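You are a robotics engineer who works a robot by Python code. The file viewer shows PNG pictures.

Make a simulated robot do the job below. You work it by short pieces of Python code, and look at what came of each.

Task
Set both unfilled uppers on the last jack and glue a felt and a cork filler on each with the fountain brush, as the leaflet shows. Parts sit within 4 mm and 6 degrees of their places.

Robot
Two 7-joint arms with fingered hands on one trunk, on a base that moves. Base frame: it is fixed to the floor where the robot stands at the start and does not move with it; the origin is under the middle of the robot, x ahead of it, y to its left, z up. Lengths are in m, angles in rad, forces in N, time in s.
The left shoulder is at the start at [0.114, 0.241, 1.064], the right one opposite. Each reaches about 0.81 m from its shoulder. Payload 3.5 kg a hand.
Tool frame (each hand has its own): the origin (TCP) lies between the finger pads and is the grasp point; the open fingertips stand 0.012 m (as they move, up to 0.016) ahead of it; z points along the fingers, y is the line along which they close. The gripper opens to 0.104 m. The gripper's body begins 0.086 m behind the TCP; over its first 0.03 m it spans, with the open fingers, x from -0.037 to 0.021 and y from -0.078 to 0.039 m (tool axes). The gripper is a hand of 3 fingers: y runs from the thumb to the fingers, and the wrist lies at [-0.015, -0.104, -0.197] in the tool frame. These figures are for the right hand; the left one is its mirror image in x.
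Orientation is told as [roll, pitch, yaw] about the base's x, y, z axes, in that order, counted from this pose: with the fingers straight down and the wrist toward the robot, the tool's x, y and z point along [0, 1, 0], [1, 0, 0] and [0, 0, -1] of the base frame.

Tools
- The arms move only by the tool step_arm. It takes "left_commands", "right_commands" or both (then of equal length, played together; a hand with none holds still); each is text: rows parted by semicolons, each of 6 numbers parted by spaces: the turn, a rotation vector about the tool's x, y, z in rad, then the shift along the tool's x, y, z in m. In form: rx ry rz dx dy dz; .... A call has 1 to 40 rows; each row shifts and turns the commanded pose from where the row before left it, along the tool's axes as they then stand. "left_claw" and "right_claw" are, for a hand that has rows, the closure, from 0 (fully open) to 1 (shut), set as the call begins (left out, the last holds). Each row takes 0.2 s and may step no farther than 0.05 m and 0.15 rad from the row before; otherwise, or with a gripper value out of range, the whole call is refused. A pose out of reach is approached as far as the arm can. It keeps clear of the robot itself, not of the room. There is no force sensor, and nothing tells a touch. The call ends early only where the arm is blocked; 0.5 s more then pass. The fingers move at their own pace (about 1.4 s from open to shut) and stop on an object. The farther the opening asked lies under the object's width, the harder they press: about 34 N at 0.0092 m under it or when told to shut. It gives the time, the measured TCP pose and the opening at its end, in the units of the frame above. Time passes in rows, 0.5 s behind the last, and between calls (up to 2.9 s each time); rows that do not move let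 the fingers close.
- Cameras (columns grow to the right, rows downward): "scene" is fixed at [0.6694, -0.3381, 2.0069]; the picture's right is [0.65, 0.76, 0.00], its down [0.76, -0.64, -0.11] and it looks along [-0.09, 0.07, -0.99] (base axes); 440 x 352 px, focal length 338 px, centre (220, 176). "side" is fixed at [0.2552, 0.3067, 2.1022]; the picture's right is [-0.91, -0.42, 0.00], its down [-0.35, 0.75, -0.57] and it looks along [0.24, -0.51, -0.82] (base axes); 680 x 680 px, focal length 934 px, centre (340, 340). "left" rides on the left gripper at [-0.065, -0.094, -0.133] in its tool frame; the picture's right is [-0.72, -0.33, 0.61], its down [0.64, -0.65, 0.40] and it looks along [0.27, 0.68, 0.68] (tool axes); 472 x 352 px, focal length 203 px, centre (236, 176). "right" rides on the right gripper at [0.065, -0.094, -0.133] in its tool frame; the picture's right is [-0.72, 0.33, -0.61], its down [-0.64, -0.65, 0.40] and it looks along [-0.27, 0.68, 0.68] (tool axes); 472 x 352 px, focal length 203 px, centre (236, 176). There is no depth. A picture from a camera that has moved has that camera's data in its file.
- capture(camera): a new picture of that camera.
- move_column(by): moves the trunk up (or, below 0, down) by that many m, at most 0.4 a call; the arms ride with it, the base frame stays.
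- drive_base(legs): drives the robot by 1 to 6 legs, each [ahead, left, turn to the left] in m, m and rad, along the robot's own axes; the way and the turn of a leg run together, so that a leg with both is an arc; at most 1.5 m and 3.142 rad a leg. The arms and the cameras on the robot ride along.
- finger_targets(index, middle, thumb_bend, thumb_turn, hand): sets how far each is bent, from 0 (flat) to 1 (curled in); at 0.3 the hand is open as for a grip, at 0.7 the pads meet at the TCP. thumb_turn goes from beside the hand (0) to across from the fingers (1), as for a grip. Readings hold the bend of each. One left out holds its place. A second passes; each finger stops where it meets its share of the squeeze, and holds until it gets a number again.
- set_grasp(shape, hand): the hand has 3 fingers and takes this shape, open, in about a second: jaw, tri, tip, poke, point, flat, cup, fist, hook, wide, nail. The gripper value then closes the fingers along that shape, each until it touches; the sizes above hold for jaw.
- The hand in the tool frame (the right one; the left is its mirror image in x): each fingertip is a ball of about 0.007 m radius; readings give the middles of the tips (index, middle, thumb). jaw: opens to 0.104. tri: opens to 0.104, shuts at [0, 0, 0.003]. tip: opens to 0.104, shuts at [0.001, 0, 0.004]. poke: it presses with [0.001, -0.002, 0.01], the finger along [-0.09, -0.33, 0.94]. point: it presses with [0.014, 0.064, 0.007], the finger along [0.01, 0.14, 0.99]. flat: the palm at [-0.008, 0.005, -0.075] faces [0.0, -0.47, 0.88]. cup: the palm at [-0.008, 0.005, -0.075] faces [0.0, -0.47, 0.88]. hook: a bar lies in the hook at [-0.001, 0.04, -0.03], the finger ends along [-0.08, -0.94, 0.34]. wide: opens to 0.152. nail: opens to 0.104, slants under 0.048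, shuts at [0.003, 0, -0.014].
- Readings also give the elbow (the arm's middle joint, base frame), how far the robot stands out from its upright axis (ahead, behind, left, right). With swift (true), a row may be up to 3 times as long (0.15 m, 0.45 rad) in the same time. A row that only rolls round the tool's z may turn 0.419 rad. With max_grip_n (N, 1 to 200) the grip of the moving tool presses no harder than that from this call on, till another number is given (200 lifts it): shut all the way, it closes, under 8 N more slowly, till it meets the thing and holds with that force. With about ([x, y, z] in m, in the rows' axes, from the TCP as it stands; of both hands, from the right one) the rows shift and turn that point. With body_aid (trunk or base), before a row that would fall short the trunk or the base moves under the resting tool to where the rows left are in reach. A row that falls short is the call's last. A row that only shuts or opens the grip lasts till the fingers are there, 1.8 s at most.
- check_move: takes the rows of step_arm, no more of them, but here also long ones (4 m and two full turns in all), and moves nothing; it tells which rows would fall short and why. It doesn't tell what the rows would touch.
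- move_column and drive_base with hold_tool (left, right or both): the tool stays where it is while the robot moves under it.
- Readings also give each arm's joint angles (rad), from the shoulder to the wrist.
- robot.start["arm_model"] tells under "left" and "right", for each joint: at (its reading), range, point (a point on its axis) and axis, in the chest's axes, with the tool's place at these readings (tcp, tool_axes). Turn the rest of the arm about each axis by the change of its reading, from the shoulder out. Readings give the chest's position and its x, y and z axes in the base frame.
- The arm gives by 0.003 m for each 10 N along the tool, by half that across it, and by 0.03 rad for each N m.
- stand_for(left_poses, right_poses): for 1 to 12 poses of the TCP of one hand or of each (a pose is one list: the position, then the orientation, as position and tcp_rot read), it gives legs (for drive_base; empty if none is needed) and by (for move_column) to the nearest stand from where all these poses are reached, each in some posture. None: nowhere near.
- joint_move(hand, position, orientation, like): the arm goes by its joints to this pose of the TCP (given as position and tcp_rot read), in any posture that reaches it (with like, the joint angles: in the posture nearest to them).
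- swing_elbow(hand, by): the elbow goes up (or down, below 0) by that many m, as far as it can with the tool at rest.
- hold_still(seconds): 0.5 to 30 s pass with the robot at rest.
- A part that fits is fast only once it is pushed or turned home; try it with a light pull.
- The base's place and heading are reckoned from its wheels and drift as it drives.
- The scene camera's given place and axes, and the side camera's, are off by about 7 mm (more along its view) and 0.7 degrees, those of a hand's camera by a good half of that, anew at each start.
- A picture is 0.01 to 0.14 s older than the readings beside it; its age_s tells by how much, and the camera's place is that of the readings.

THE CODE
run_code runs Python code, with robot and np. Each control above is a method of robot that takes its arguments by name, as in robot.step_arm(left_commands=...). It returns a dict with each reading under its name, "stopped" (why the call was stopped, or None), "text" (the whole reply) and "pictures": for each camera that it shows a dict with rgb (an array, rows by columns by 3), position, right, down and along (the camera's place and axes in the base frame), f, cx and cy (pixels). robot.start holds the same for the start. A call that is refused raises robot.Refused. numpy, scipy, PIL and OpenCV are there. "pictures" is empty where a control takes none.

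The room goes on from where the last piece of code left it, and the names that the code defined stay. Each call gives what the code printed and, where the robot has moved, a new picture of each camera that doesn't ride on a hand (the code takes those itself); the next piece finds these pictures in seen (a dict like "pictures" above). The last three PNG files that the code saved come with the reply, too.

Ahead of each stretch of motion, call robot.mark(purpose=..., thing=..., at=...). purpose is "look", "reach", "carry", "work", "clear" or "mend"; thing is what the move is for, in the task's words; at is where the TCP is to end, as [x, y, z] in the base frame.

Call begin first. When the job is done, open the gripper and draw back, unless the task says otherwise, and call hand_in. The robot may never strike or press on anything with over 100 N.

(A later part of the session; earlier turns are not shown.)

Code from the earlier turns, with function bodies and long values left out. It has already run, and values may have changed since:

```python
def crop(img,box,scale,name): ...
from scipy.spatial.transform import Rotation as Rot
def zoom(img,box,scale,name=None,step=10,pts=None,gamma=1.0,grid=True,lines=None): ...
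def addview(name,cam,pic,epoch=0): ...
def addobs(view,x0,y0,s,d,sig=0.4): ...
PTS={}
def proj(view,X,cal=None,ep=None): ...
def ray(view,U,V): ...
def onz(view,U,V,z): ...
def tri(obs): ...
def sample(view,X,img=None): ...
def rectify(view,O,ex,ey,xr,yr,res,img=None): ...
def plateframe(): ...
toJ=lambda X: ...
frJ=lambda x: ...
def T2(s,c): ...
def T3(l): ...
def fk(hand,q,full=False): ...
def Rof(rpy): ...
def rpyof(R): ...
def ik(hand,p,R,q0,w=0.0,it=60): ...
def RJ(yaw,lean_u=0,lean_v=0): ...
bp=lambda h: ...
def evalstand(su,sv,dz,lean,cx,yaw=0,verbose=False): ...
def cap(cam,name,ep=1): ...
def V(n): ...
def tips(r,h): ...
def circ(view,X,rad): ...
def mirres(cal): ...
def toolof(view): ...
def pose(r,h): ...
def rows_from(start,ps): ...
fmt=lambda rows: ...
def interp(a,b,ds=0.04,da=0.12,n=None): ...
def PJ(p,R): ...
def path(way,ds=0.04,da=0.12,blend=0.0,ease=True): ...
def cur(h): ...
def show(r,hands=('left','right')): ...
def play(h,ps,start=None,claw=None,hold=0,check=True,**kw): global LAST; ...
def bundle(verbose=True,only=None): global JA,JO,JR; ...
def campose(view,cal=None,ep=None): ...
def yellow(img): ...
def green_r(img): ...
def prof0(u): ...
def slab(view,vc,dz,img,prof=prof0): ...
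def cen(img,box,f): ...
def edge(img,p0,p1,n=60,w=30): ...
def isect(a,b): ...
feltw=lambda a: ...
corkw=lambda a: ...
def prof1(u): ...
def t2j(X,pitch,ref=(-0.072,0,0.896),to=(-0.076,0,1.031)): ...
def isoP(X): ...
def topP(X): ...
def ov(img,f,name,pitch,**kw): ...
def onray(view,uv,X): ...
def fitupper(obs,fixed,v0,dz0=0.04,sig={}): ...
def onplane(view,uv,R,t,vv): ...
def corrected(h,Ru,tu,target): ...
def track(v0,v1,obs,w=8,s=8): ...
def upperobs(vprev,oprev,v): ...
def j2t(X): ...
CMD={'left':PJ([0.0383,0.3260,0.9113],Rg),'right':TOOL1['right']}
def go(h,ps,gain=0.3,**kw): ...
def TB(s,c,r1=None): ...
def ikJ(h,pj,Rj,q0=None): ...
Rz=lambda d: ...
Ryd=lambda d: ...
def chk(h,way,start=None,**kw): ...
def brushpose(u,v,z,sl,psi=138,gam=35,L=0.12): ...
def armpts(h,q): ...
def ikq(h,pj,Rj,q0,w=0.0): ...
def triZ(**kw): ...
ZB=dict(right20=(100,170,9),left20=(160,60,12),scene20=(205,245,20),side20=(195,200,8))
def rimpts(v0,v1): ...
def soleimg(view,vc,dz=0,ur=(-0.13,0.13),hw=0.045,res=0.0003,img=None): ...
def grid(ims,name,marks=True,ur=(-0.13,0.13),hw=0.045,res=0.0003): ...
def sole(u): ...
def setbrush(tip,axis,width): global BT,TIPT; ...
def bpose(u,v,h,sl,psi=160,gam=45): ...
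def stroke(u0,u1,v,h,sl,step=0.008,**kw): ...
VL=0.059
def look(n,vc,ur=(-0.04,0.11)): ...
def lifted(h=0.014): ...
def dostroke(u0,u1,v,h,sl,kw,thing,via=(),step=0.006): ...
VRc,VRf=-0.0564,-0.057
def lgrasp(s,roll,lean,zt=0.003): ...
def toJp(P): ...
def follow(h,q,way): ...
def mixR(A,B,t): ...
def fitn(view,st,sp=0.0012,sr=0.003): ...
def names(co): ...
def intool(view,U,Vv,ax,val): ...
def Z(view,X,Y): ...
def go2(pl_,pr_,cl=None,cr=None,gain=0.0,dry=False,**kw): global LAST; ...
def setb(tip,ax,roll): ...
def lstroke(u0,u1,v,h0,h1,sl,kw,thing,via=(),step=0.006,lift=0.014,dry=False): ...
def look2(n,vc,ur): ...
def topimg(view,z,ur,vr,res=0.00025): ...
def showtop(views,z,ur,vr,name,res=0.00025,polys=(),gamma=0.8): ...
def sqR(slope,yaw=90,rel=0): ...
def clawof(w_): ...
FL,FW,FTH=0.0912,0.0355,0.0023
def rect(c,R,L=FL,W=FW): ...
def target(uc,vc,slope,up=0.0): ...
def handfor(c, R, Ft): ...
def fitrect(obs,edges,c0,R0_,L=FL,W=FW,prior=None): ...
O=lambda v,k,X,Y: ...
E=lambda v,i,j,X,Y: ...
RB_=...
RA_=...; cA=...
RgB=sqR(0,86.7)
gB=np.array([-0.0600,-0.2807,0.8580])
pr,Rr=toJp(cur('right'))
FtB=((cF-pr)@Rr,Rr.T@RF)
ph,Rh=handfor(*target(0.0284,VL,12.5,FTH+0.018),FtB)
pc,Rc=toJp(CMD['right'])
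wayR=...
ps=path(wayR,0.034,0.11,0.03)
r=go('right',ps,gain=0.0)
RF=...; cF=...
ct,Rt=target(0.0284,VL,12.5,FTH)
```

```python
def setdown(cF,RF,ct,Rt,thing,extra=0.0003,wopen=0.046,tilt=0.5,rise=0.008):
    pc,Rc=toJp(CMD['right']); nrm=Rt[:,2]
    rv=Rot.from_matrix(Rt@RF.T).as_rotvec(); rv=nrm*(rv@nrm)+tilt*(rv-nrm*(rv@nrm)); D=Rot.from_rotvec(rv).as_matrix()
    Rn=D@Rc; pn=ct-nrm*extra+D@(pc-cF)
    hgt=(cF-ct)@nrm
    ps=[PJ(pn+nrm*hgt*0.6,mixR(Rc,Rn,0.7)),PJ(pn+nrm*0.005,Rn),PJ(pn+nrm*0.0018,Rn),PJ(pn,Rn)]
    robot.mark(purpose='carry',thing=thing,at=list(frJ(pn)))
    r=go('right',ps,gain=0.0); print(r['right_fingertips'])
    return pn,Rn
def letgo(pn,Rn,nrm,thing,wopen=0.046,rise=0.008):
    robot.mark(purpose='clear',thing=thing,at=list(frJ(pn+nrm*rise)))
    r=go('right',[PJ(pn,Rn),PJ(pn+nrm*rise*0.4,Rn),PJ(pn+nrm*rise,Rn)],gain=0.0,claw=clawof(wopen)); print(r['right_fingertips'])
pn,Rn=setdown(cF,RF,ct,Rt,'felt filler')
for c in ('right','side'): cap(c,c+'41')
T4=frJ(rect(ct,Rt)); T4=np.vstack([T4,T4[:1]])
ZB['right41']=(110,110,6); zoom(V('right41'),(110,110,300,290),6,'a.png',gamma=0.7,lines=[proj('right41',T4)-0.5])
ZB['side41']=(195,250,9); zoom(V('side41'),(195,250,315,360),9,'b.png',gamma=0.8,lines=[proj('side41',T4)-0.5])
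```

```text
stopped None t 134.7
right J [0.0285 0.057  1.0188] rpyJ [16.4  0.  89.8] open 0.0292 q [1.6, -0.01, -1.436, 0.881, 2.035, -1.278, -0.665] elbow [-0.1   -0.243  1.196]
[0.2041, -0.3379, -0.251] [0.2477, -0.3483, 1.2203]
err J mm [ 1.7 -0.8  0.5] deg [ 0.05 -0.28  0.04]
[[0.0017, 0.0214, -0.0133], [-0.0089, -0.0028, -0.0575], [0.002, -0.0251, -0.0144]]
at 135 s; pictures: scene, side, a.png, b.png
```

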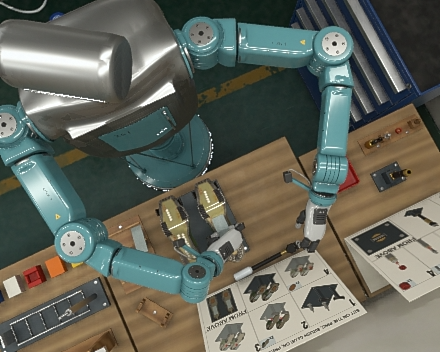

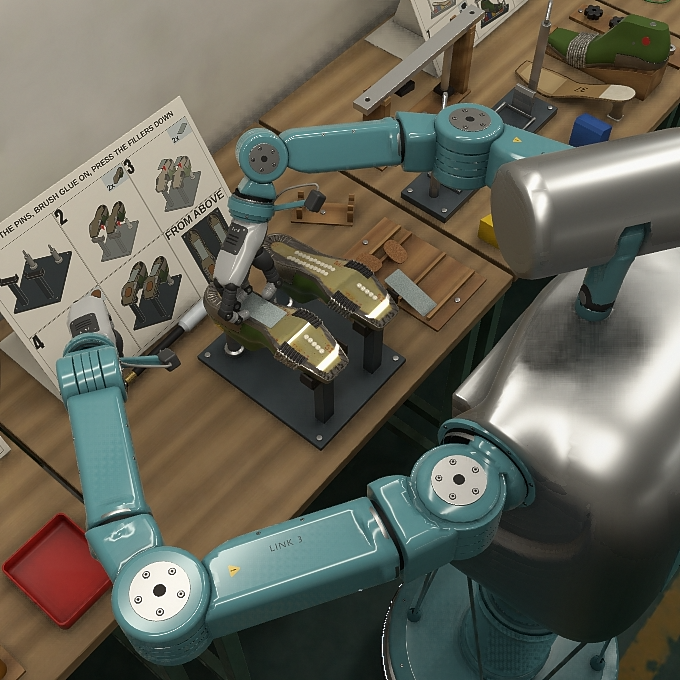

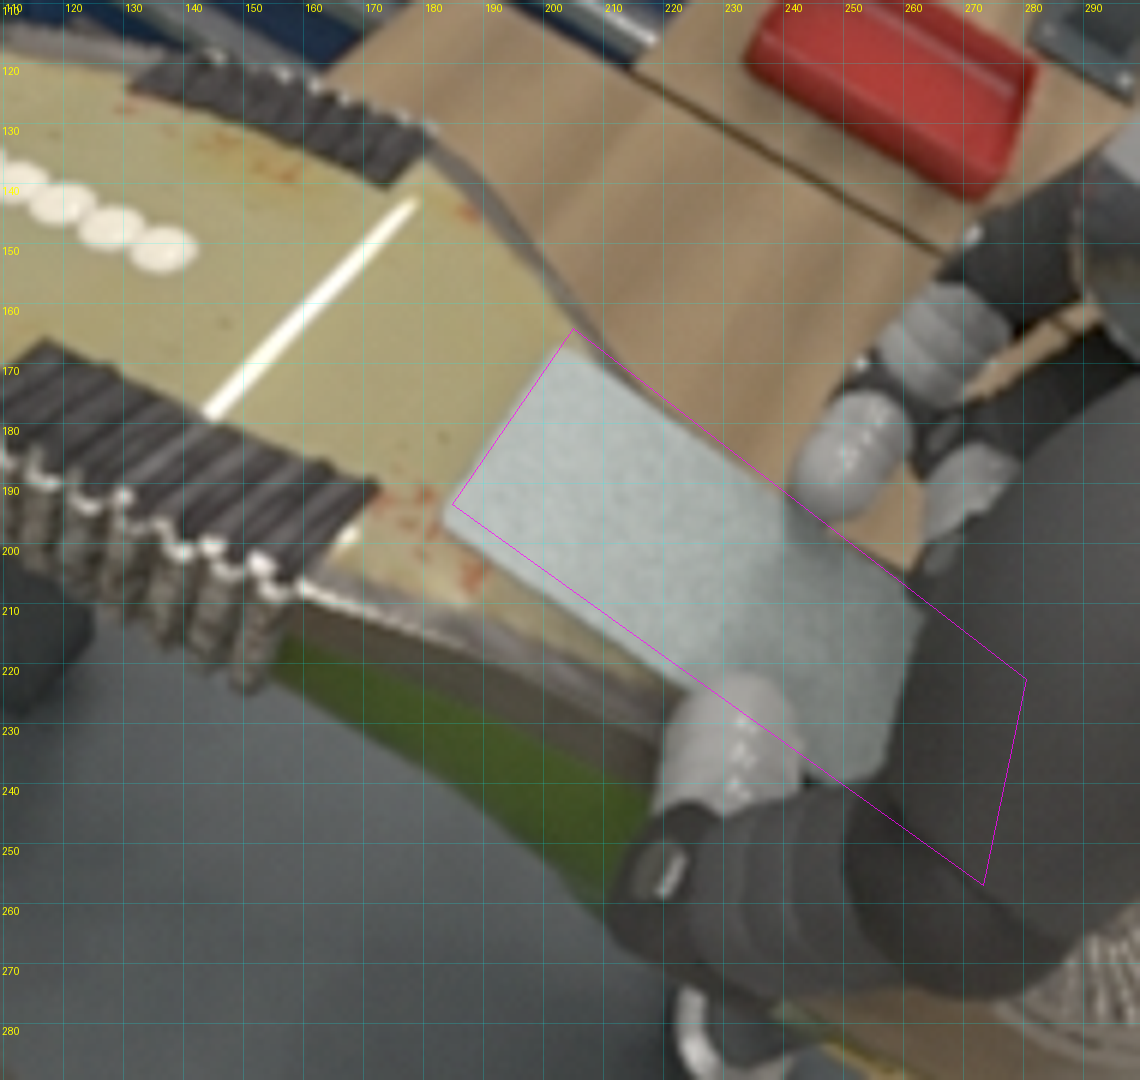

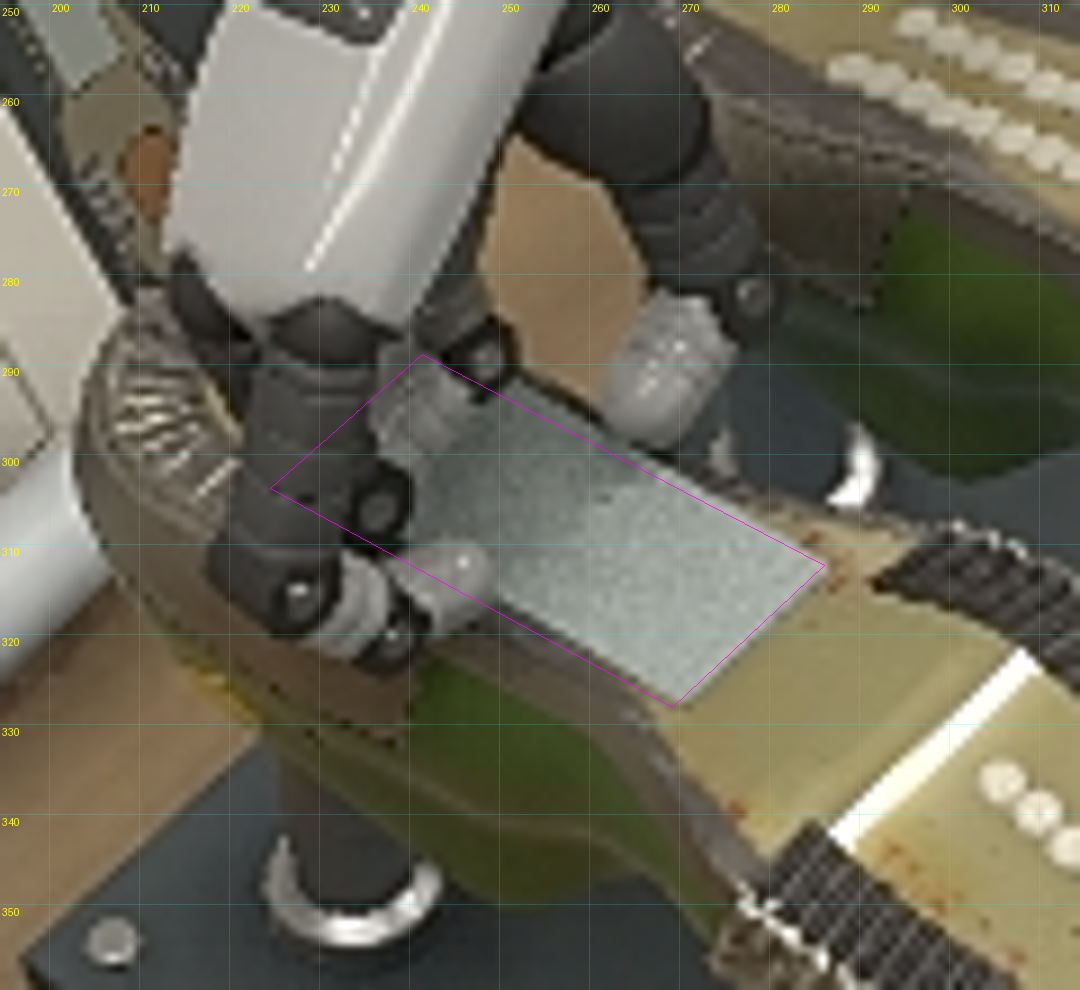

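```python
cap('scene','scene41')
fitn('right41',{'jLpLh':Z('right41',388,189),'jLpLt':Z('right41',124,90),'jLpRh':Z('right41',383,485),'jLpRt':Z('right41',45,337)})
cF,RF=fitrect([O('right41',1,561,342),O('right41',0,438,517),O('side41',1,679,704),O('side41',0,830,562)],[E('right41',1,2,920,610),E('right41',0,3,690,695),E('side41',1,2,497,603),E('side41',0,3,510,385)],ct,Rt)
print('felt - target',((cF-ct)@Rt).round(4))
grid([soleimg(v+'41',VL,dz=FTH,res=0.0002,ur=(-0.07,0.12),hw=0.04) for v in('side','right','scene')],'a.png',res=0.0002,ur=(-0.07,0.12),hw=0.04)
```

```text
shift J mm [ 0.9 -0.3  0.2] deg [ 0.01 -0.06  0.08] [-0.3 -0.6 -0.2  0.2  0.4  0.2  0.1  0.2]
centre [0.0294 0.0569 1.0262] yaw,slope,roll [-0.2 11.  -0.6] res [ 0.1 -0.1  0.1  0.2  0.1  0.2  0.2  0.1 -0.1  0.2 -0.2  0. ]
felt - target [ 0.0006 -0.0021 -0.0003]
at 135 s; pictures: a.png
```

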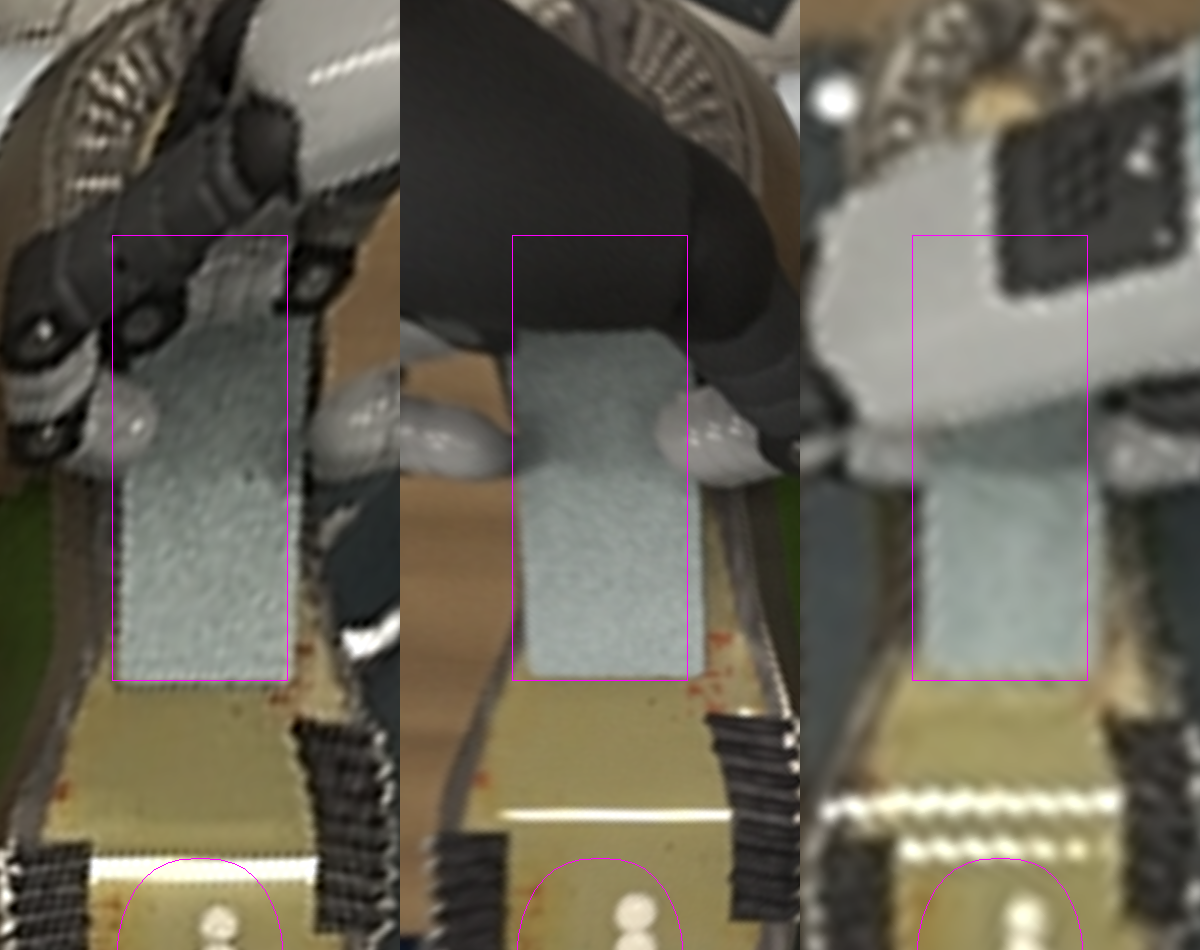

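```python
nrm=Rt[:,2]
pn=pn+np.array([-0.0004,0.0018,0]); p1=pn.copy(); pn=pn-nrm*0.0016
robot.mark(purpose='carry',thing='felt filler',at=list(frJ(pn)))
r=go('right',[PJ(p1,Rn),PJ(pn,Rn)],gain=0.0); print(r['right_fingertips'])
for c in ('right','side','scene'): cap(c,c+'42')
grid([soleimg(v+'42',VL,dz=FTH,res=0.0002,ur=(-0.07,0.12),hw=0.04) for v in('side','right','scene')],'a.png',res=0.0002,ur=(-0.07,0.12),hw=0.04)
o={'c1':np.array(Z('right41',561,342)),'c0':np.array(Z('right41',438,517)),'jLpLh':np.array(Z('right41',388,189)),'jLpRh':np.array(Z('right41',383,485))}
t=track('right41','right42',o,w=5,s=5); print({k:(t[k]-o[k]).round(1) for k in o})
o={'c1':np.array(Z('side41',679,704)),'c0':np.array(Z('side41',830,562)),'jLpLh':proj('side41',PTS['jLpLh'])}
t=track('side41','side42',o,w=3,s=4); print({k:(t[k]-o[k]).round(1) for k in o})
```

```text
stopped None t 135.4
right J [0.0273 0.0603 1.0174] rpyJ [16.2  0.1 89.8] open 0.0292 q [1.597, -0.017, -1.436, 0.878, 2.032, -1.276, -0.665] elbow [-0.101 -0.241  1.194]
[0.2041, -0.3378, -0.251] [0.2476, -0.3481, 1.2203]
err J mm [1.3 0.7 0.6] deg [-0.   -0.45  0.1 ]
[[0.0017, 0.0214, -0.0133], [-0.0089, -0.0028, -0.0575], [0.002, -0.0251, -0.0144]]
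{'c1': array([ 0. , -0.2]), 'c0': array([ 1., -1.]), 'jLpLh': array([-0.2,  0.8]), 'jLpRh': array([-0.4,  2.2])}
{'c1': array([-0.8,  1.4]), 'c0': array([-1. ,  1.4]), 'jLpLh': array([-0.2,  0.4])}
at 135 s; pictures: scene, side, a.png
```

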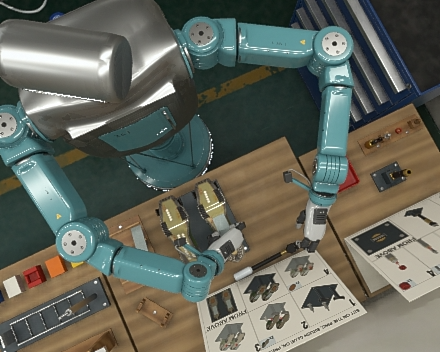

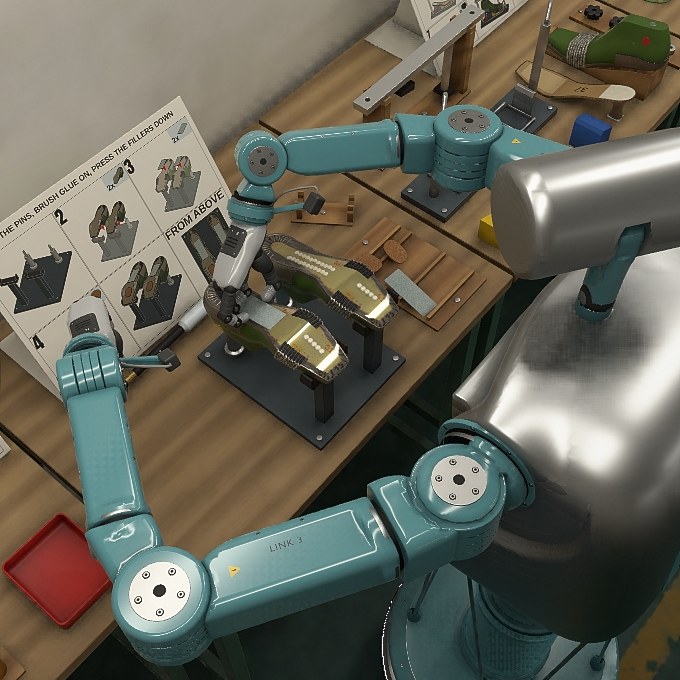

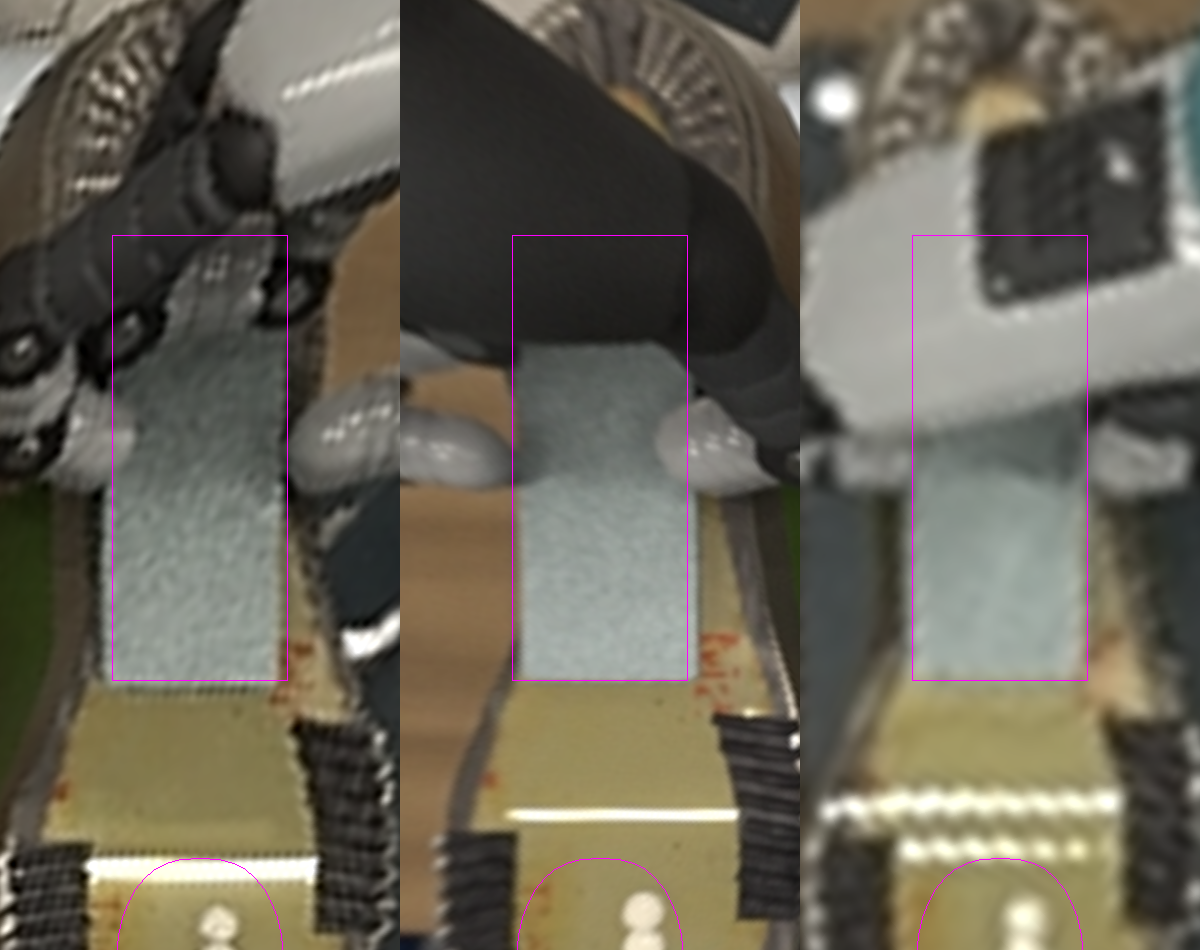

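```python
letgo(pn,Rn,nrm,'felt filler',rise=0.009)
cap('side','side43a'); cap('right','right43a')
def press(pn,Rn,nrm,thing,depth=0.003,hold=4,rise=0.009):
    robot.mark(purpose='work',thing=thing,at=list(frJ(pn-nrm*depth)))
    ps=[PJ(pn+nrm*z,Rn) for z in(rise-0.0005,rise-0.001,0.0055,0.002,-depth*0.4,-depth)]
    r=go('right',ps,gain=0.0,claw=1.0,max_grip_n=20,hold=hold); print(r['right_fingertips'])
    print('short along normal, mm',round((toJ(cur('right')[0])-(pn-nrm*depth))@nrm*1000,1))
press(pn,Rn,nrm,'felt filler')
for c in ('right','side','scene'): cap(c,c+'43')
grid([soleimg(v,VL,dz=FTH,res=0.0002,ur=(-0.07,0.12),hw=0.04) for v in('side43a','side43','right43')],'a.png',res=0.0002,ur=(-0.07,0.12),hw=0.04)
zoom(V('side43'),(195,250,315,360),9,'b.png',gamma=0.8,lines=[proj('side43',T4)-0.5])
```

```text
stopped None t 137.2
right J [0.0283 0.0588 1.0263] rpyJ [16.2  0.1 89.8] open 0.0475 q [1.609, -0.017, -1.428, 0.873, 2.033, -1.288, -0.66] elbow [-0.099 -0.241  1.198]
[0.2041, -0.3379, -0.251] [0.2477, -0.3481, 1.2203]
err J mm [ 0.3 -0.8  0.7] deg [-0.   -0.45  0.1 ]
[[0.0016, 0.0299, -0.0146], [-0.0091, -0.0042, -0.0487], [0.0008, -0.0305, -0.014]]
stopped None t 141.2
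right J [0.0266 0.0595 1.0173] rpyJ [16.3 -0.2 89.8] open 0.0 q [1.59, -0.009, -1.429, 0.897, 2.021, -1.271, -0.654] elbow [-0.101 -0.246  1.196]
[0.2041, -0.3379, -0.251] [0.2477, -0.3482, 1.2203]
err J mm [ 1.2 -0.1  3.4] deg [ 0.23 -0.39  0.04]
[[0.0049, 0.002, -0.0141], [-0.0094, -0.0021, -0.0589], [0.0006, -0.0068, -0.0164]]
short along normal, mm 3.6
at 141 s; pictures: scene, side, a.png, b.png
```

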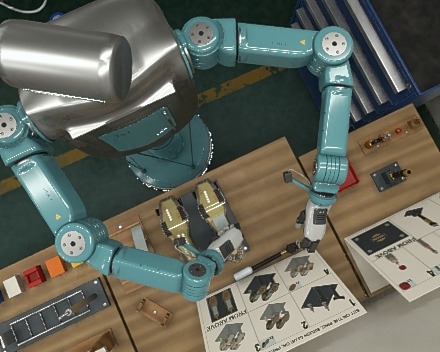

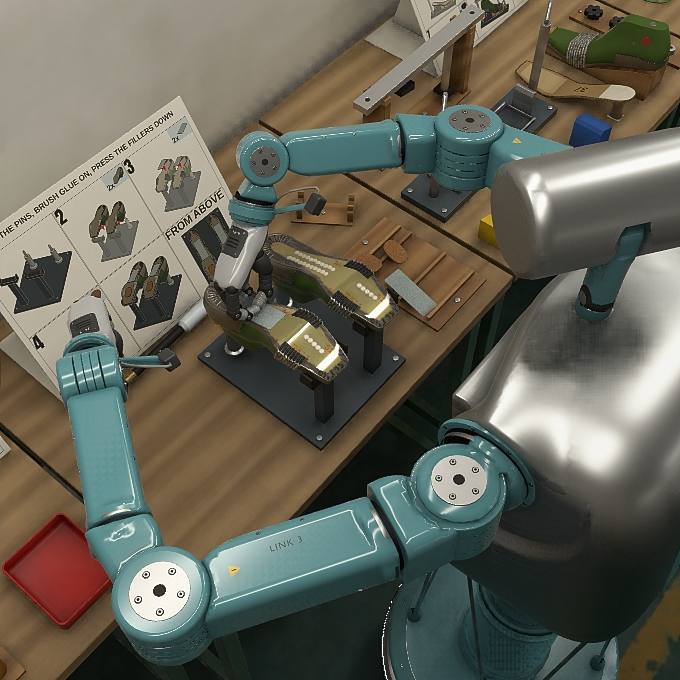

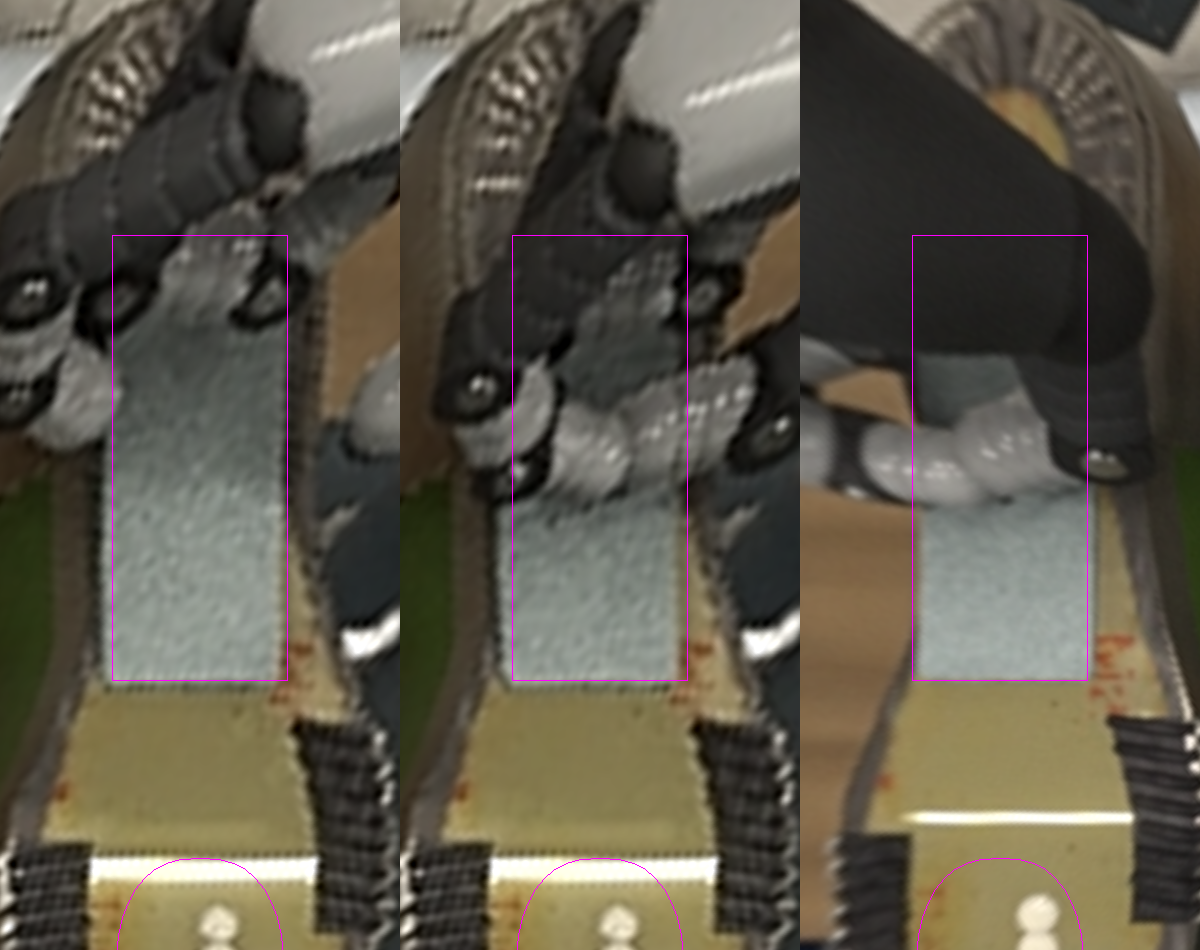

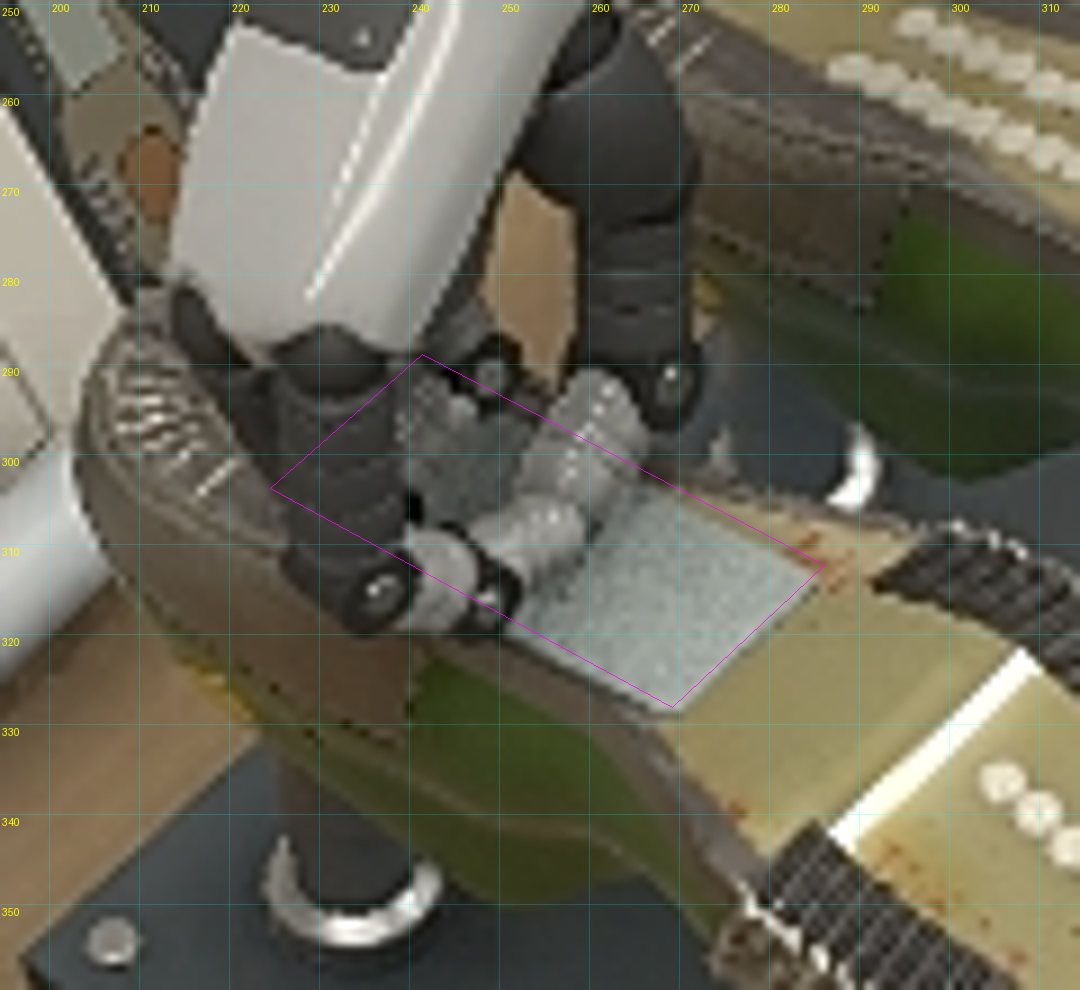

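```python
robot.mark(purpose='work',thing='felt filler',at=list(frJ(pn-nrm*0.0058)))
r=go('right',[PJ(pn-nrm*z,Rn) for z in(0.0047,0.0058,0.0058,0.0058,0.001,-0.006)],gain=0.0)
def graspfor(c,R,dx=0.0,zt=-0.0093):
    Rh=R@RJ(90,0,0); return c+R@[dx,0,0]-Rh@np.array([0.0012,-0.0008,zt]),Rh
gA,RgA=graspfor(cA,RA_,-0.003); nA=RA_[:,2]; print(gA)
ph,Rh=toJp(CMD['right'])
wayR=[CMD['right'],PJ(ph+[0.004,-0.012,0.04],Rh),PJ(np.array([-0.02,-0.11,1.088]),mixR(RgA,Rh,0.6)),PJ(np.array([-0.062,-0.205,1.055]),mixR(RgA,Rh,0.3)),PJ(gA+nA*0.085,RgA),PJ(gA+nA*0.028,RgA)]
ps=path(wayR,0.04,0.11,0.03)
robot.mark(purpose='reach',thing='felt filler',at=list(frJ(gA)))
r=go('right',ps,gain=0.0,claw=clawof(0.045)); print(r['right_fingertips'],r['right_opening'])
for c in ('right','side','scene'): cap(c,c+'44')
ZB['right44']=(150,110,7); zoom(V('right44'),(150,110,300,280),7,'a.png',gamma=0.6,lines=[proj('right44',frJ(rect(cA,RA_))[[0,1,2,3,0]])-0.5])
grid([soleimg(v,VL,dz=FTH,res=0.0002,ur=(-0.07,0.12),hw=0.04) for v in('side44','scene44')],'b.png',res=0.0002,ur=(-0.07,0.12),hw=0.04)
```

```text
stopped None t 142.8
right J [0.0285 0.0586 1.0231] rpyJ [16.6  0.1 89.8] open 0.0 q [1.6, -0.019, -1.419, 0.873, 2.023, -1.293, -0.656] elbow [-0.102 -0.242  1.196]
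[0.2041, -0.3379, -0.251] [0.2475, -0.3481, 1.2202]
err J mm [ 1.1 -1.   0.5] deg [-0.06 -0.1   0.04]
[-0.05678676 -0.20929246  0.85793308]
stopped None t 146.0
right J [-0.0597 -0.21    0.886 ] rpyJ [-10.7  -0.6  85.2] open 0.0441 q [1.306, 1.098, -1.604, 2.094, 1.435, -0.682, -0.625] elbow [-0.25  -0.533  1.157]
[0.2041, -0.3379, -0.251] [0.2461, -0.3493, 1.2193]
err J mm [ 2.2 -0.8  0.5] deg [-0.08 -0.08 -0.09]
[[0.001, 0.03, -0.014], [-0.0093, -0.0035, -0.0473], [0.0013, -0.0292, -0.0154]] 0.0441
at 146 s; pictures: scene, side, a.png, b.png
```

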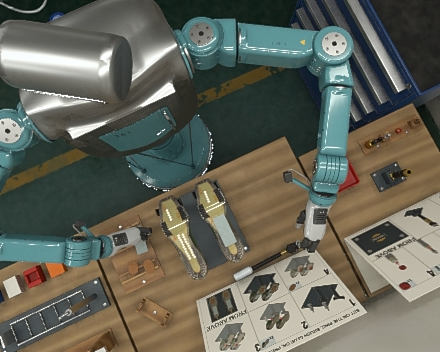

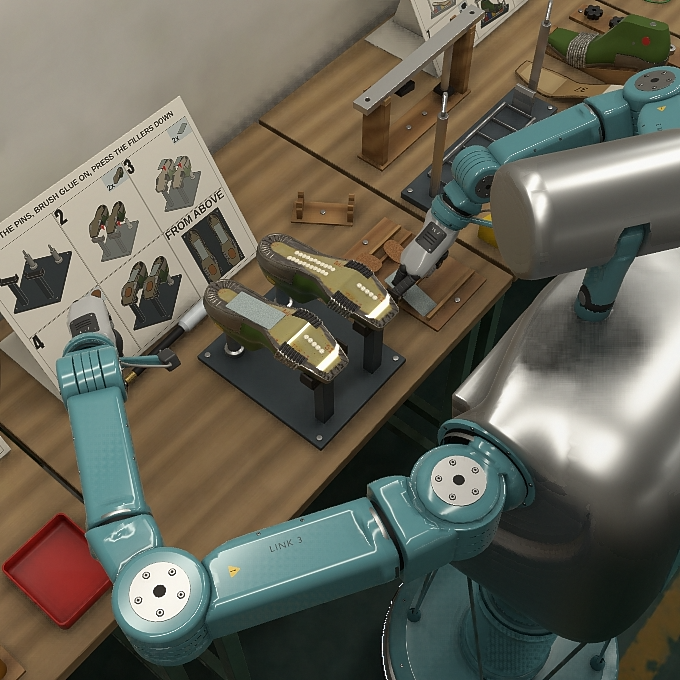

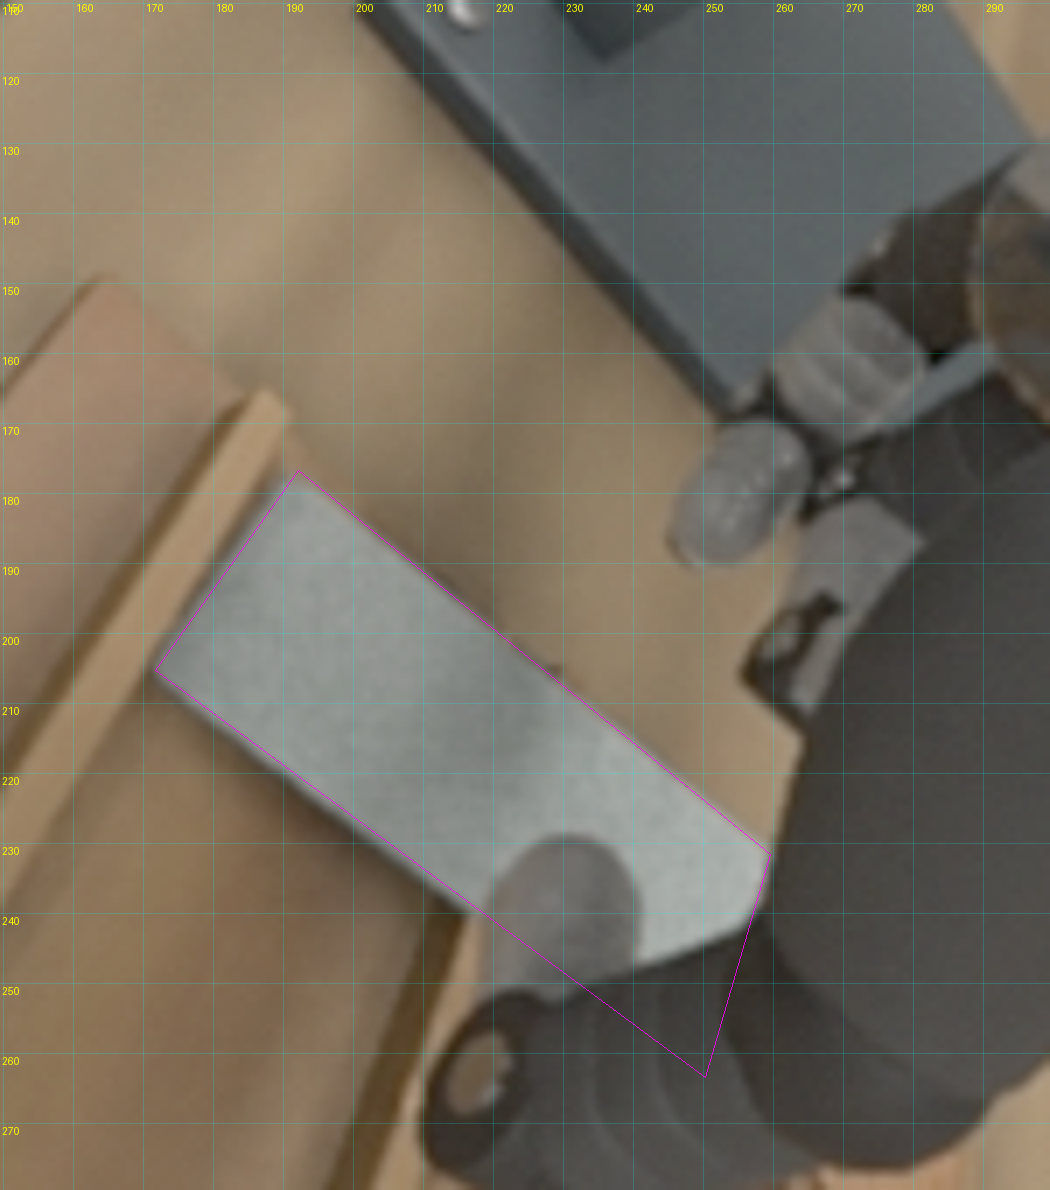

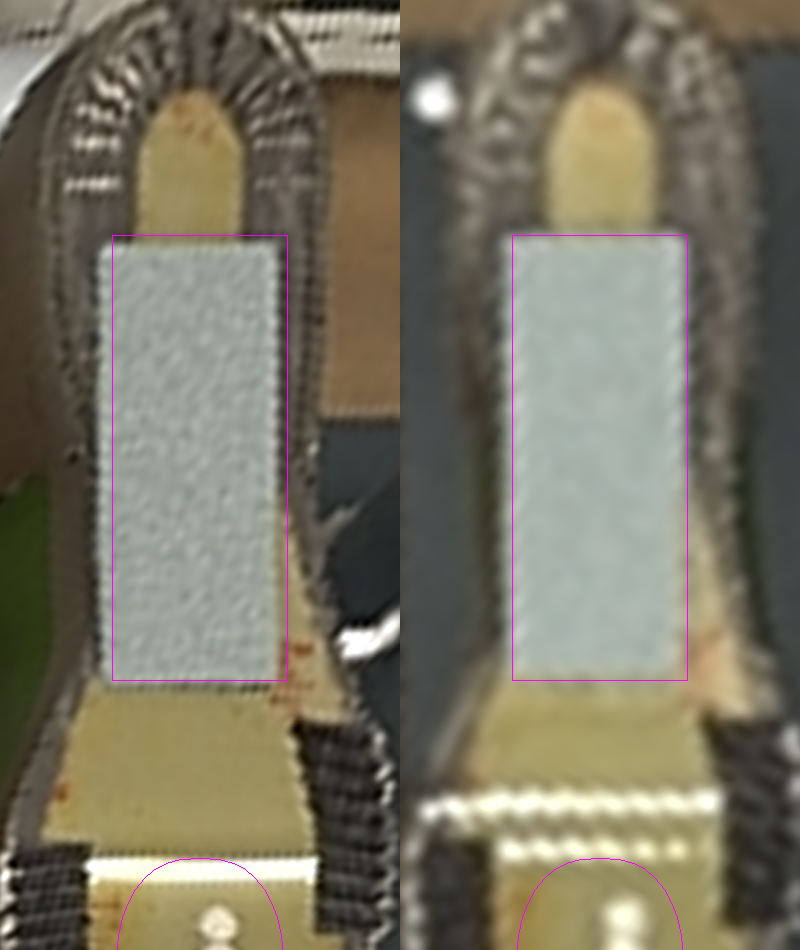

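```python
def resync(g=0.7):
    p,R=cur('right'); t=CMD['right']; CMD['right']=(t[0]+g*(p-t[0]),t[1])
resync()
def take(g,Rg,nv,thing,lift=True,at=None):
    robot.mark(purpose='reach',thing=thing,at=list(frJ(g)))
    go('right',path([CMD['right'],PJ(g+nv*0.015,Rg),PJ(g,Rg)],0.013,0.1,0.008),gain=0.0)
    cap('right','rightT')
    r=go('right',[],hold=1,claw=1.0,max_grip_n=5); print(r['right_fingertips'],r['right_opening'])
    cap('right','rightU'); cap('side','sideU')
    return r
r=take(gA,RgA,nA,'felt filler')
ft=np.array(r['right_fingertips']); gap=ft[0,1]-ft[2,1]; print('gap',gap)
if 0.043<gap<0.049:
    robot.mark(purpose='carry',thing='felt filler',at=list(frJ(np.array([0.026,VRf,1.018]))))
    r=go('right',[PJ(gA+nA*z,RgA) for z in(0.005,0.013,0.021,0.029)],gain=0.0); print(r['right_fingertips'],r['right_opening'])
for c in ('right','side'): cap(c,c+'45')
ZB['right45']=(160,130,7); zoom(V('right45'),(160,130,300,290),7,'a.png',gamma=0.6)
ZB['side45']=(365,215,10); zoom(V('side45'),(365,215,475,335),10,'b.png',gamma=0.7)
zoom(V('rightU'),(160,130,300,290),7,'c.png',gamma=0.6)
```

```text
stopped None t 147.1
right J [-0.0569 -0.2089  0.8592] rpyJ [-10.5  -0.5  85.2] open 0.0441 q [1.251, 1.063, -1.621, 2.032, 1.408, -0.635, -0.656] elbow [-0.247 -0.527  1.145]
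[0.2041, -0.3379, -0.251] [0.2463, -0.3493, 1.2193]
err J mm [-0.1  0.4  1.3] deg [-0.18  0.04 -0.08]
stopped None t 148.8
right J [-0.0568 -0.2089  0.8597] rpyJ [-10.7  -0.5  85.2] open 0.0239 q [1.251, 1.063, -1.621, 2.033, 1.407, -0.635, -0.654] elbow [-0.247 -0.527  1.145]
[0.2041, -0.3379, -0.251] [0.2464, -0.3494, 1.2193]
[[0.0024, 0.0109, -0.0151], [-0.0094, -0.0041, -0.0491], [0.001, -0.0263, -0.0148]] 0.0239
gap 0.0372
at 149 s; pictures: scene, side, a.png, b.png, c.png
```

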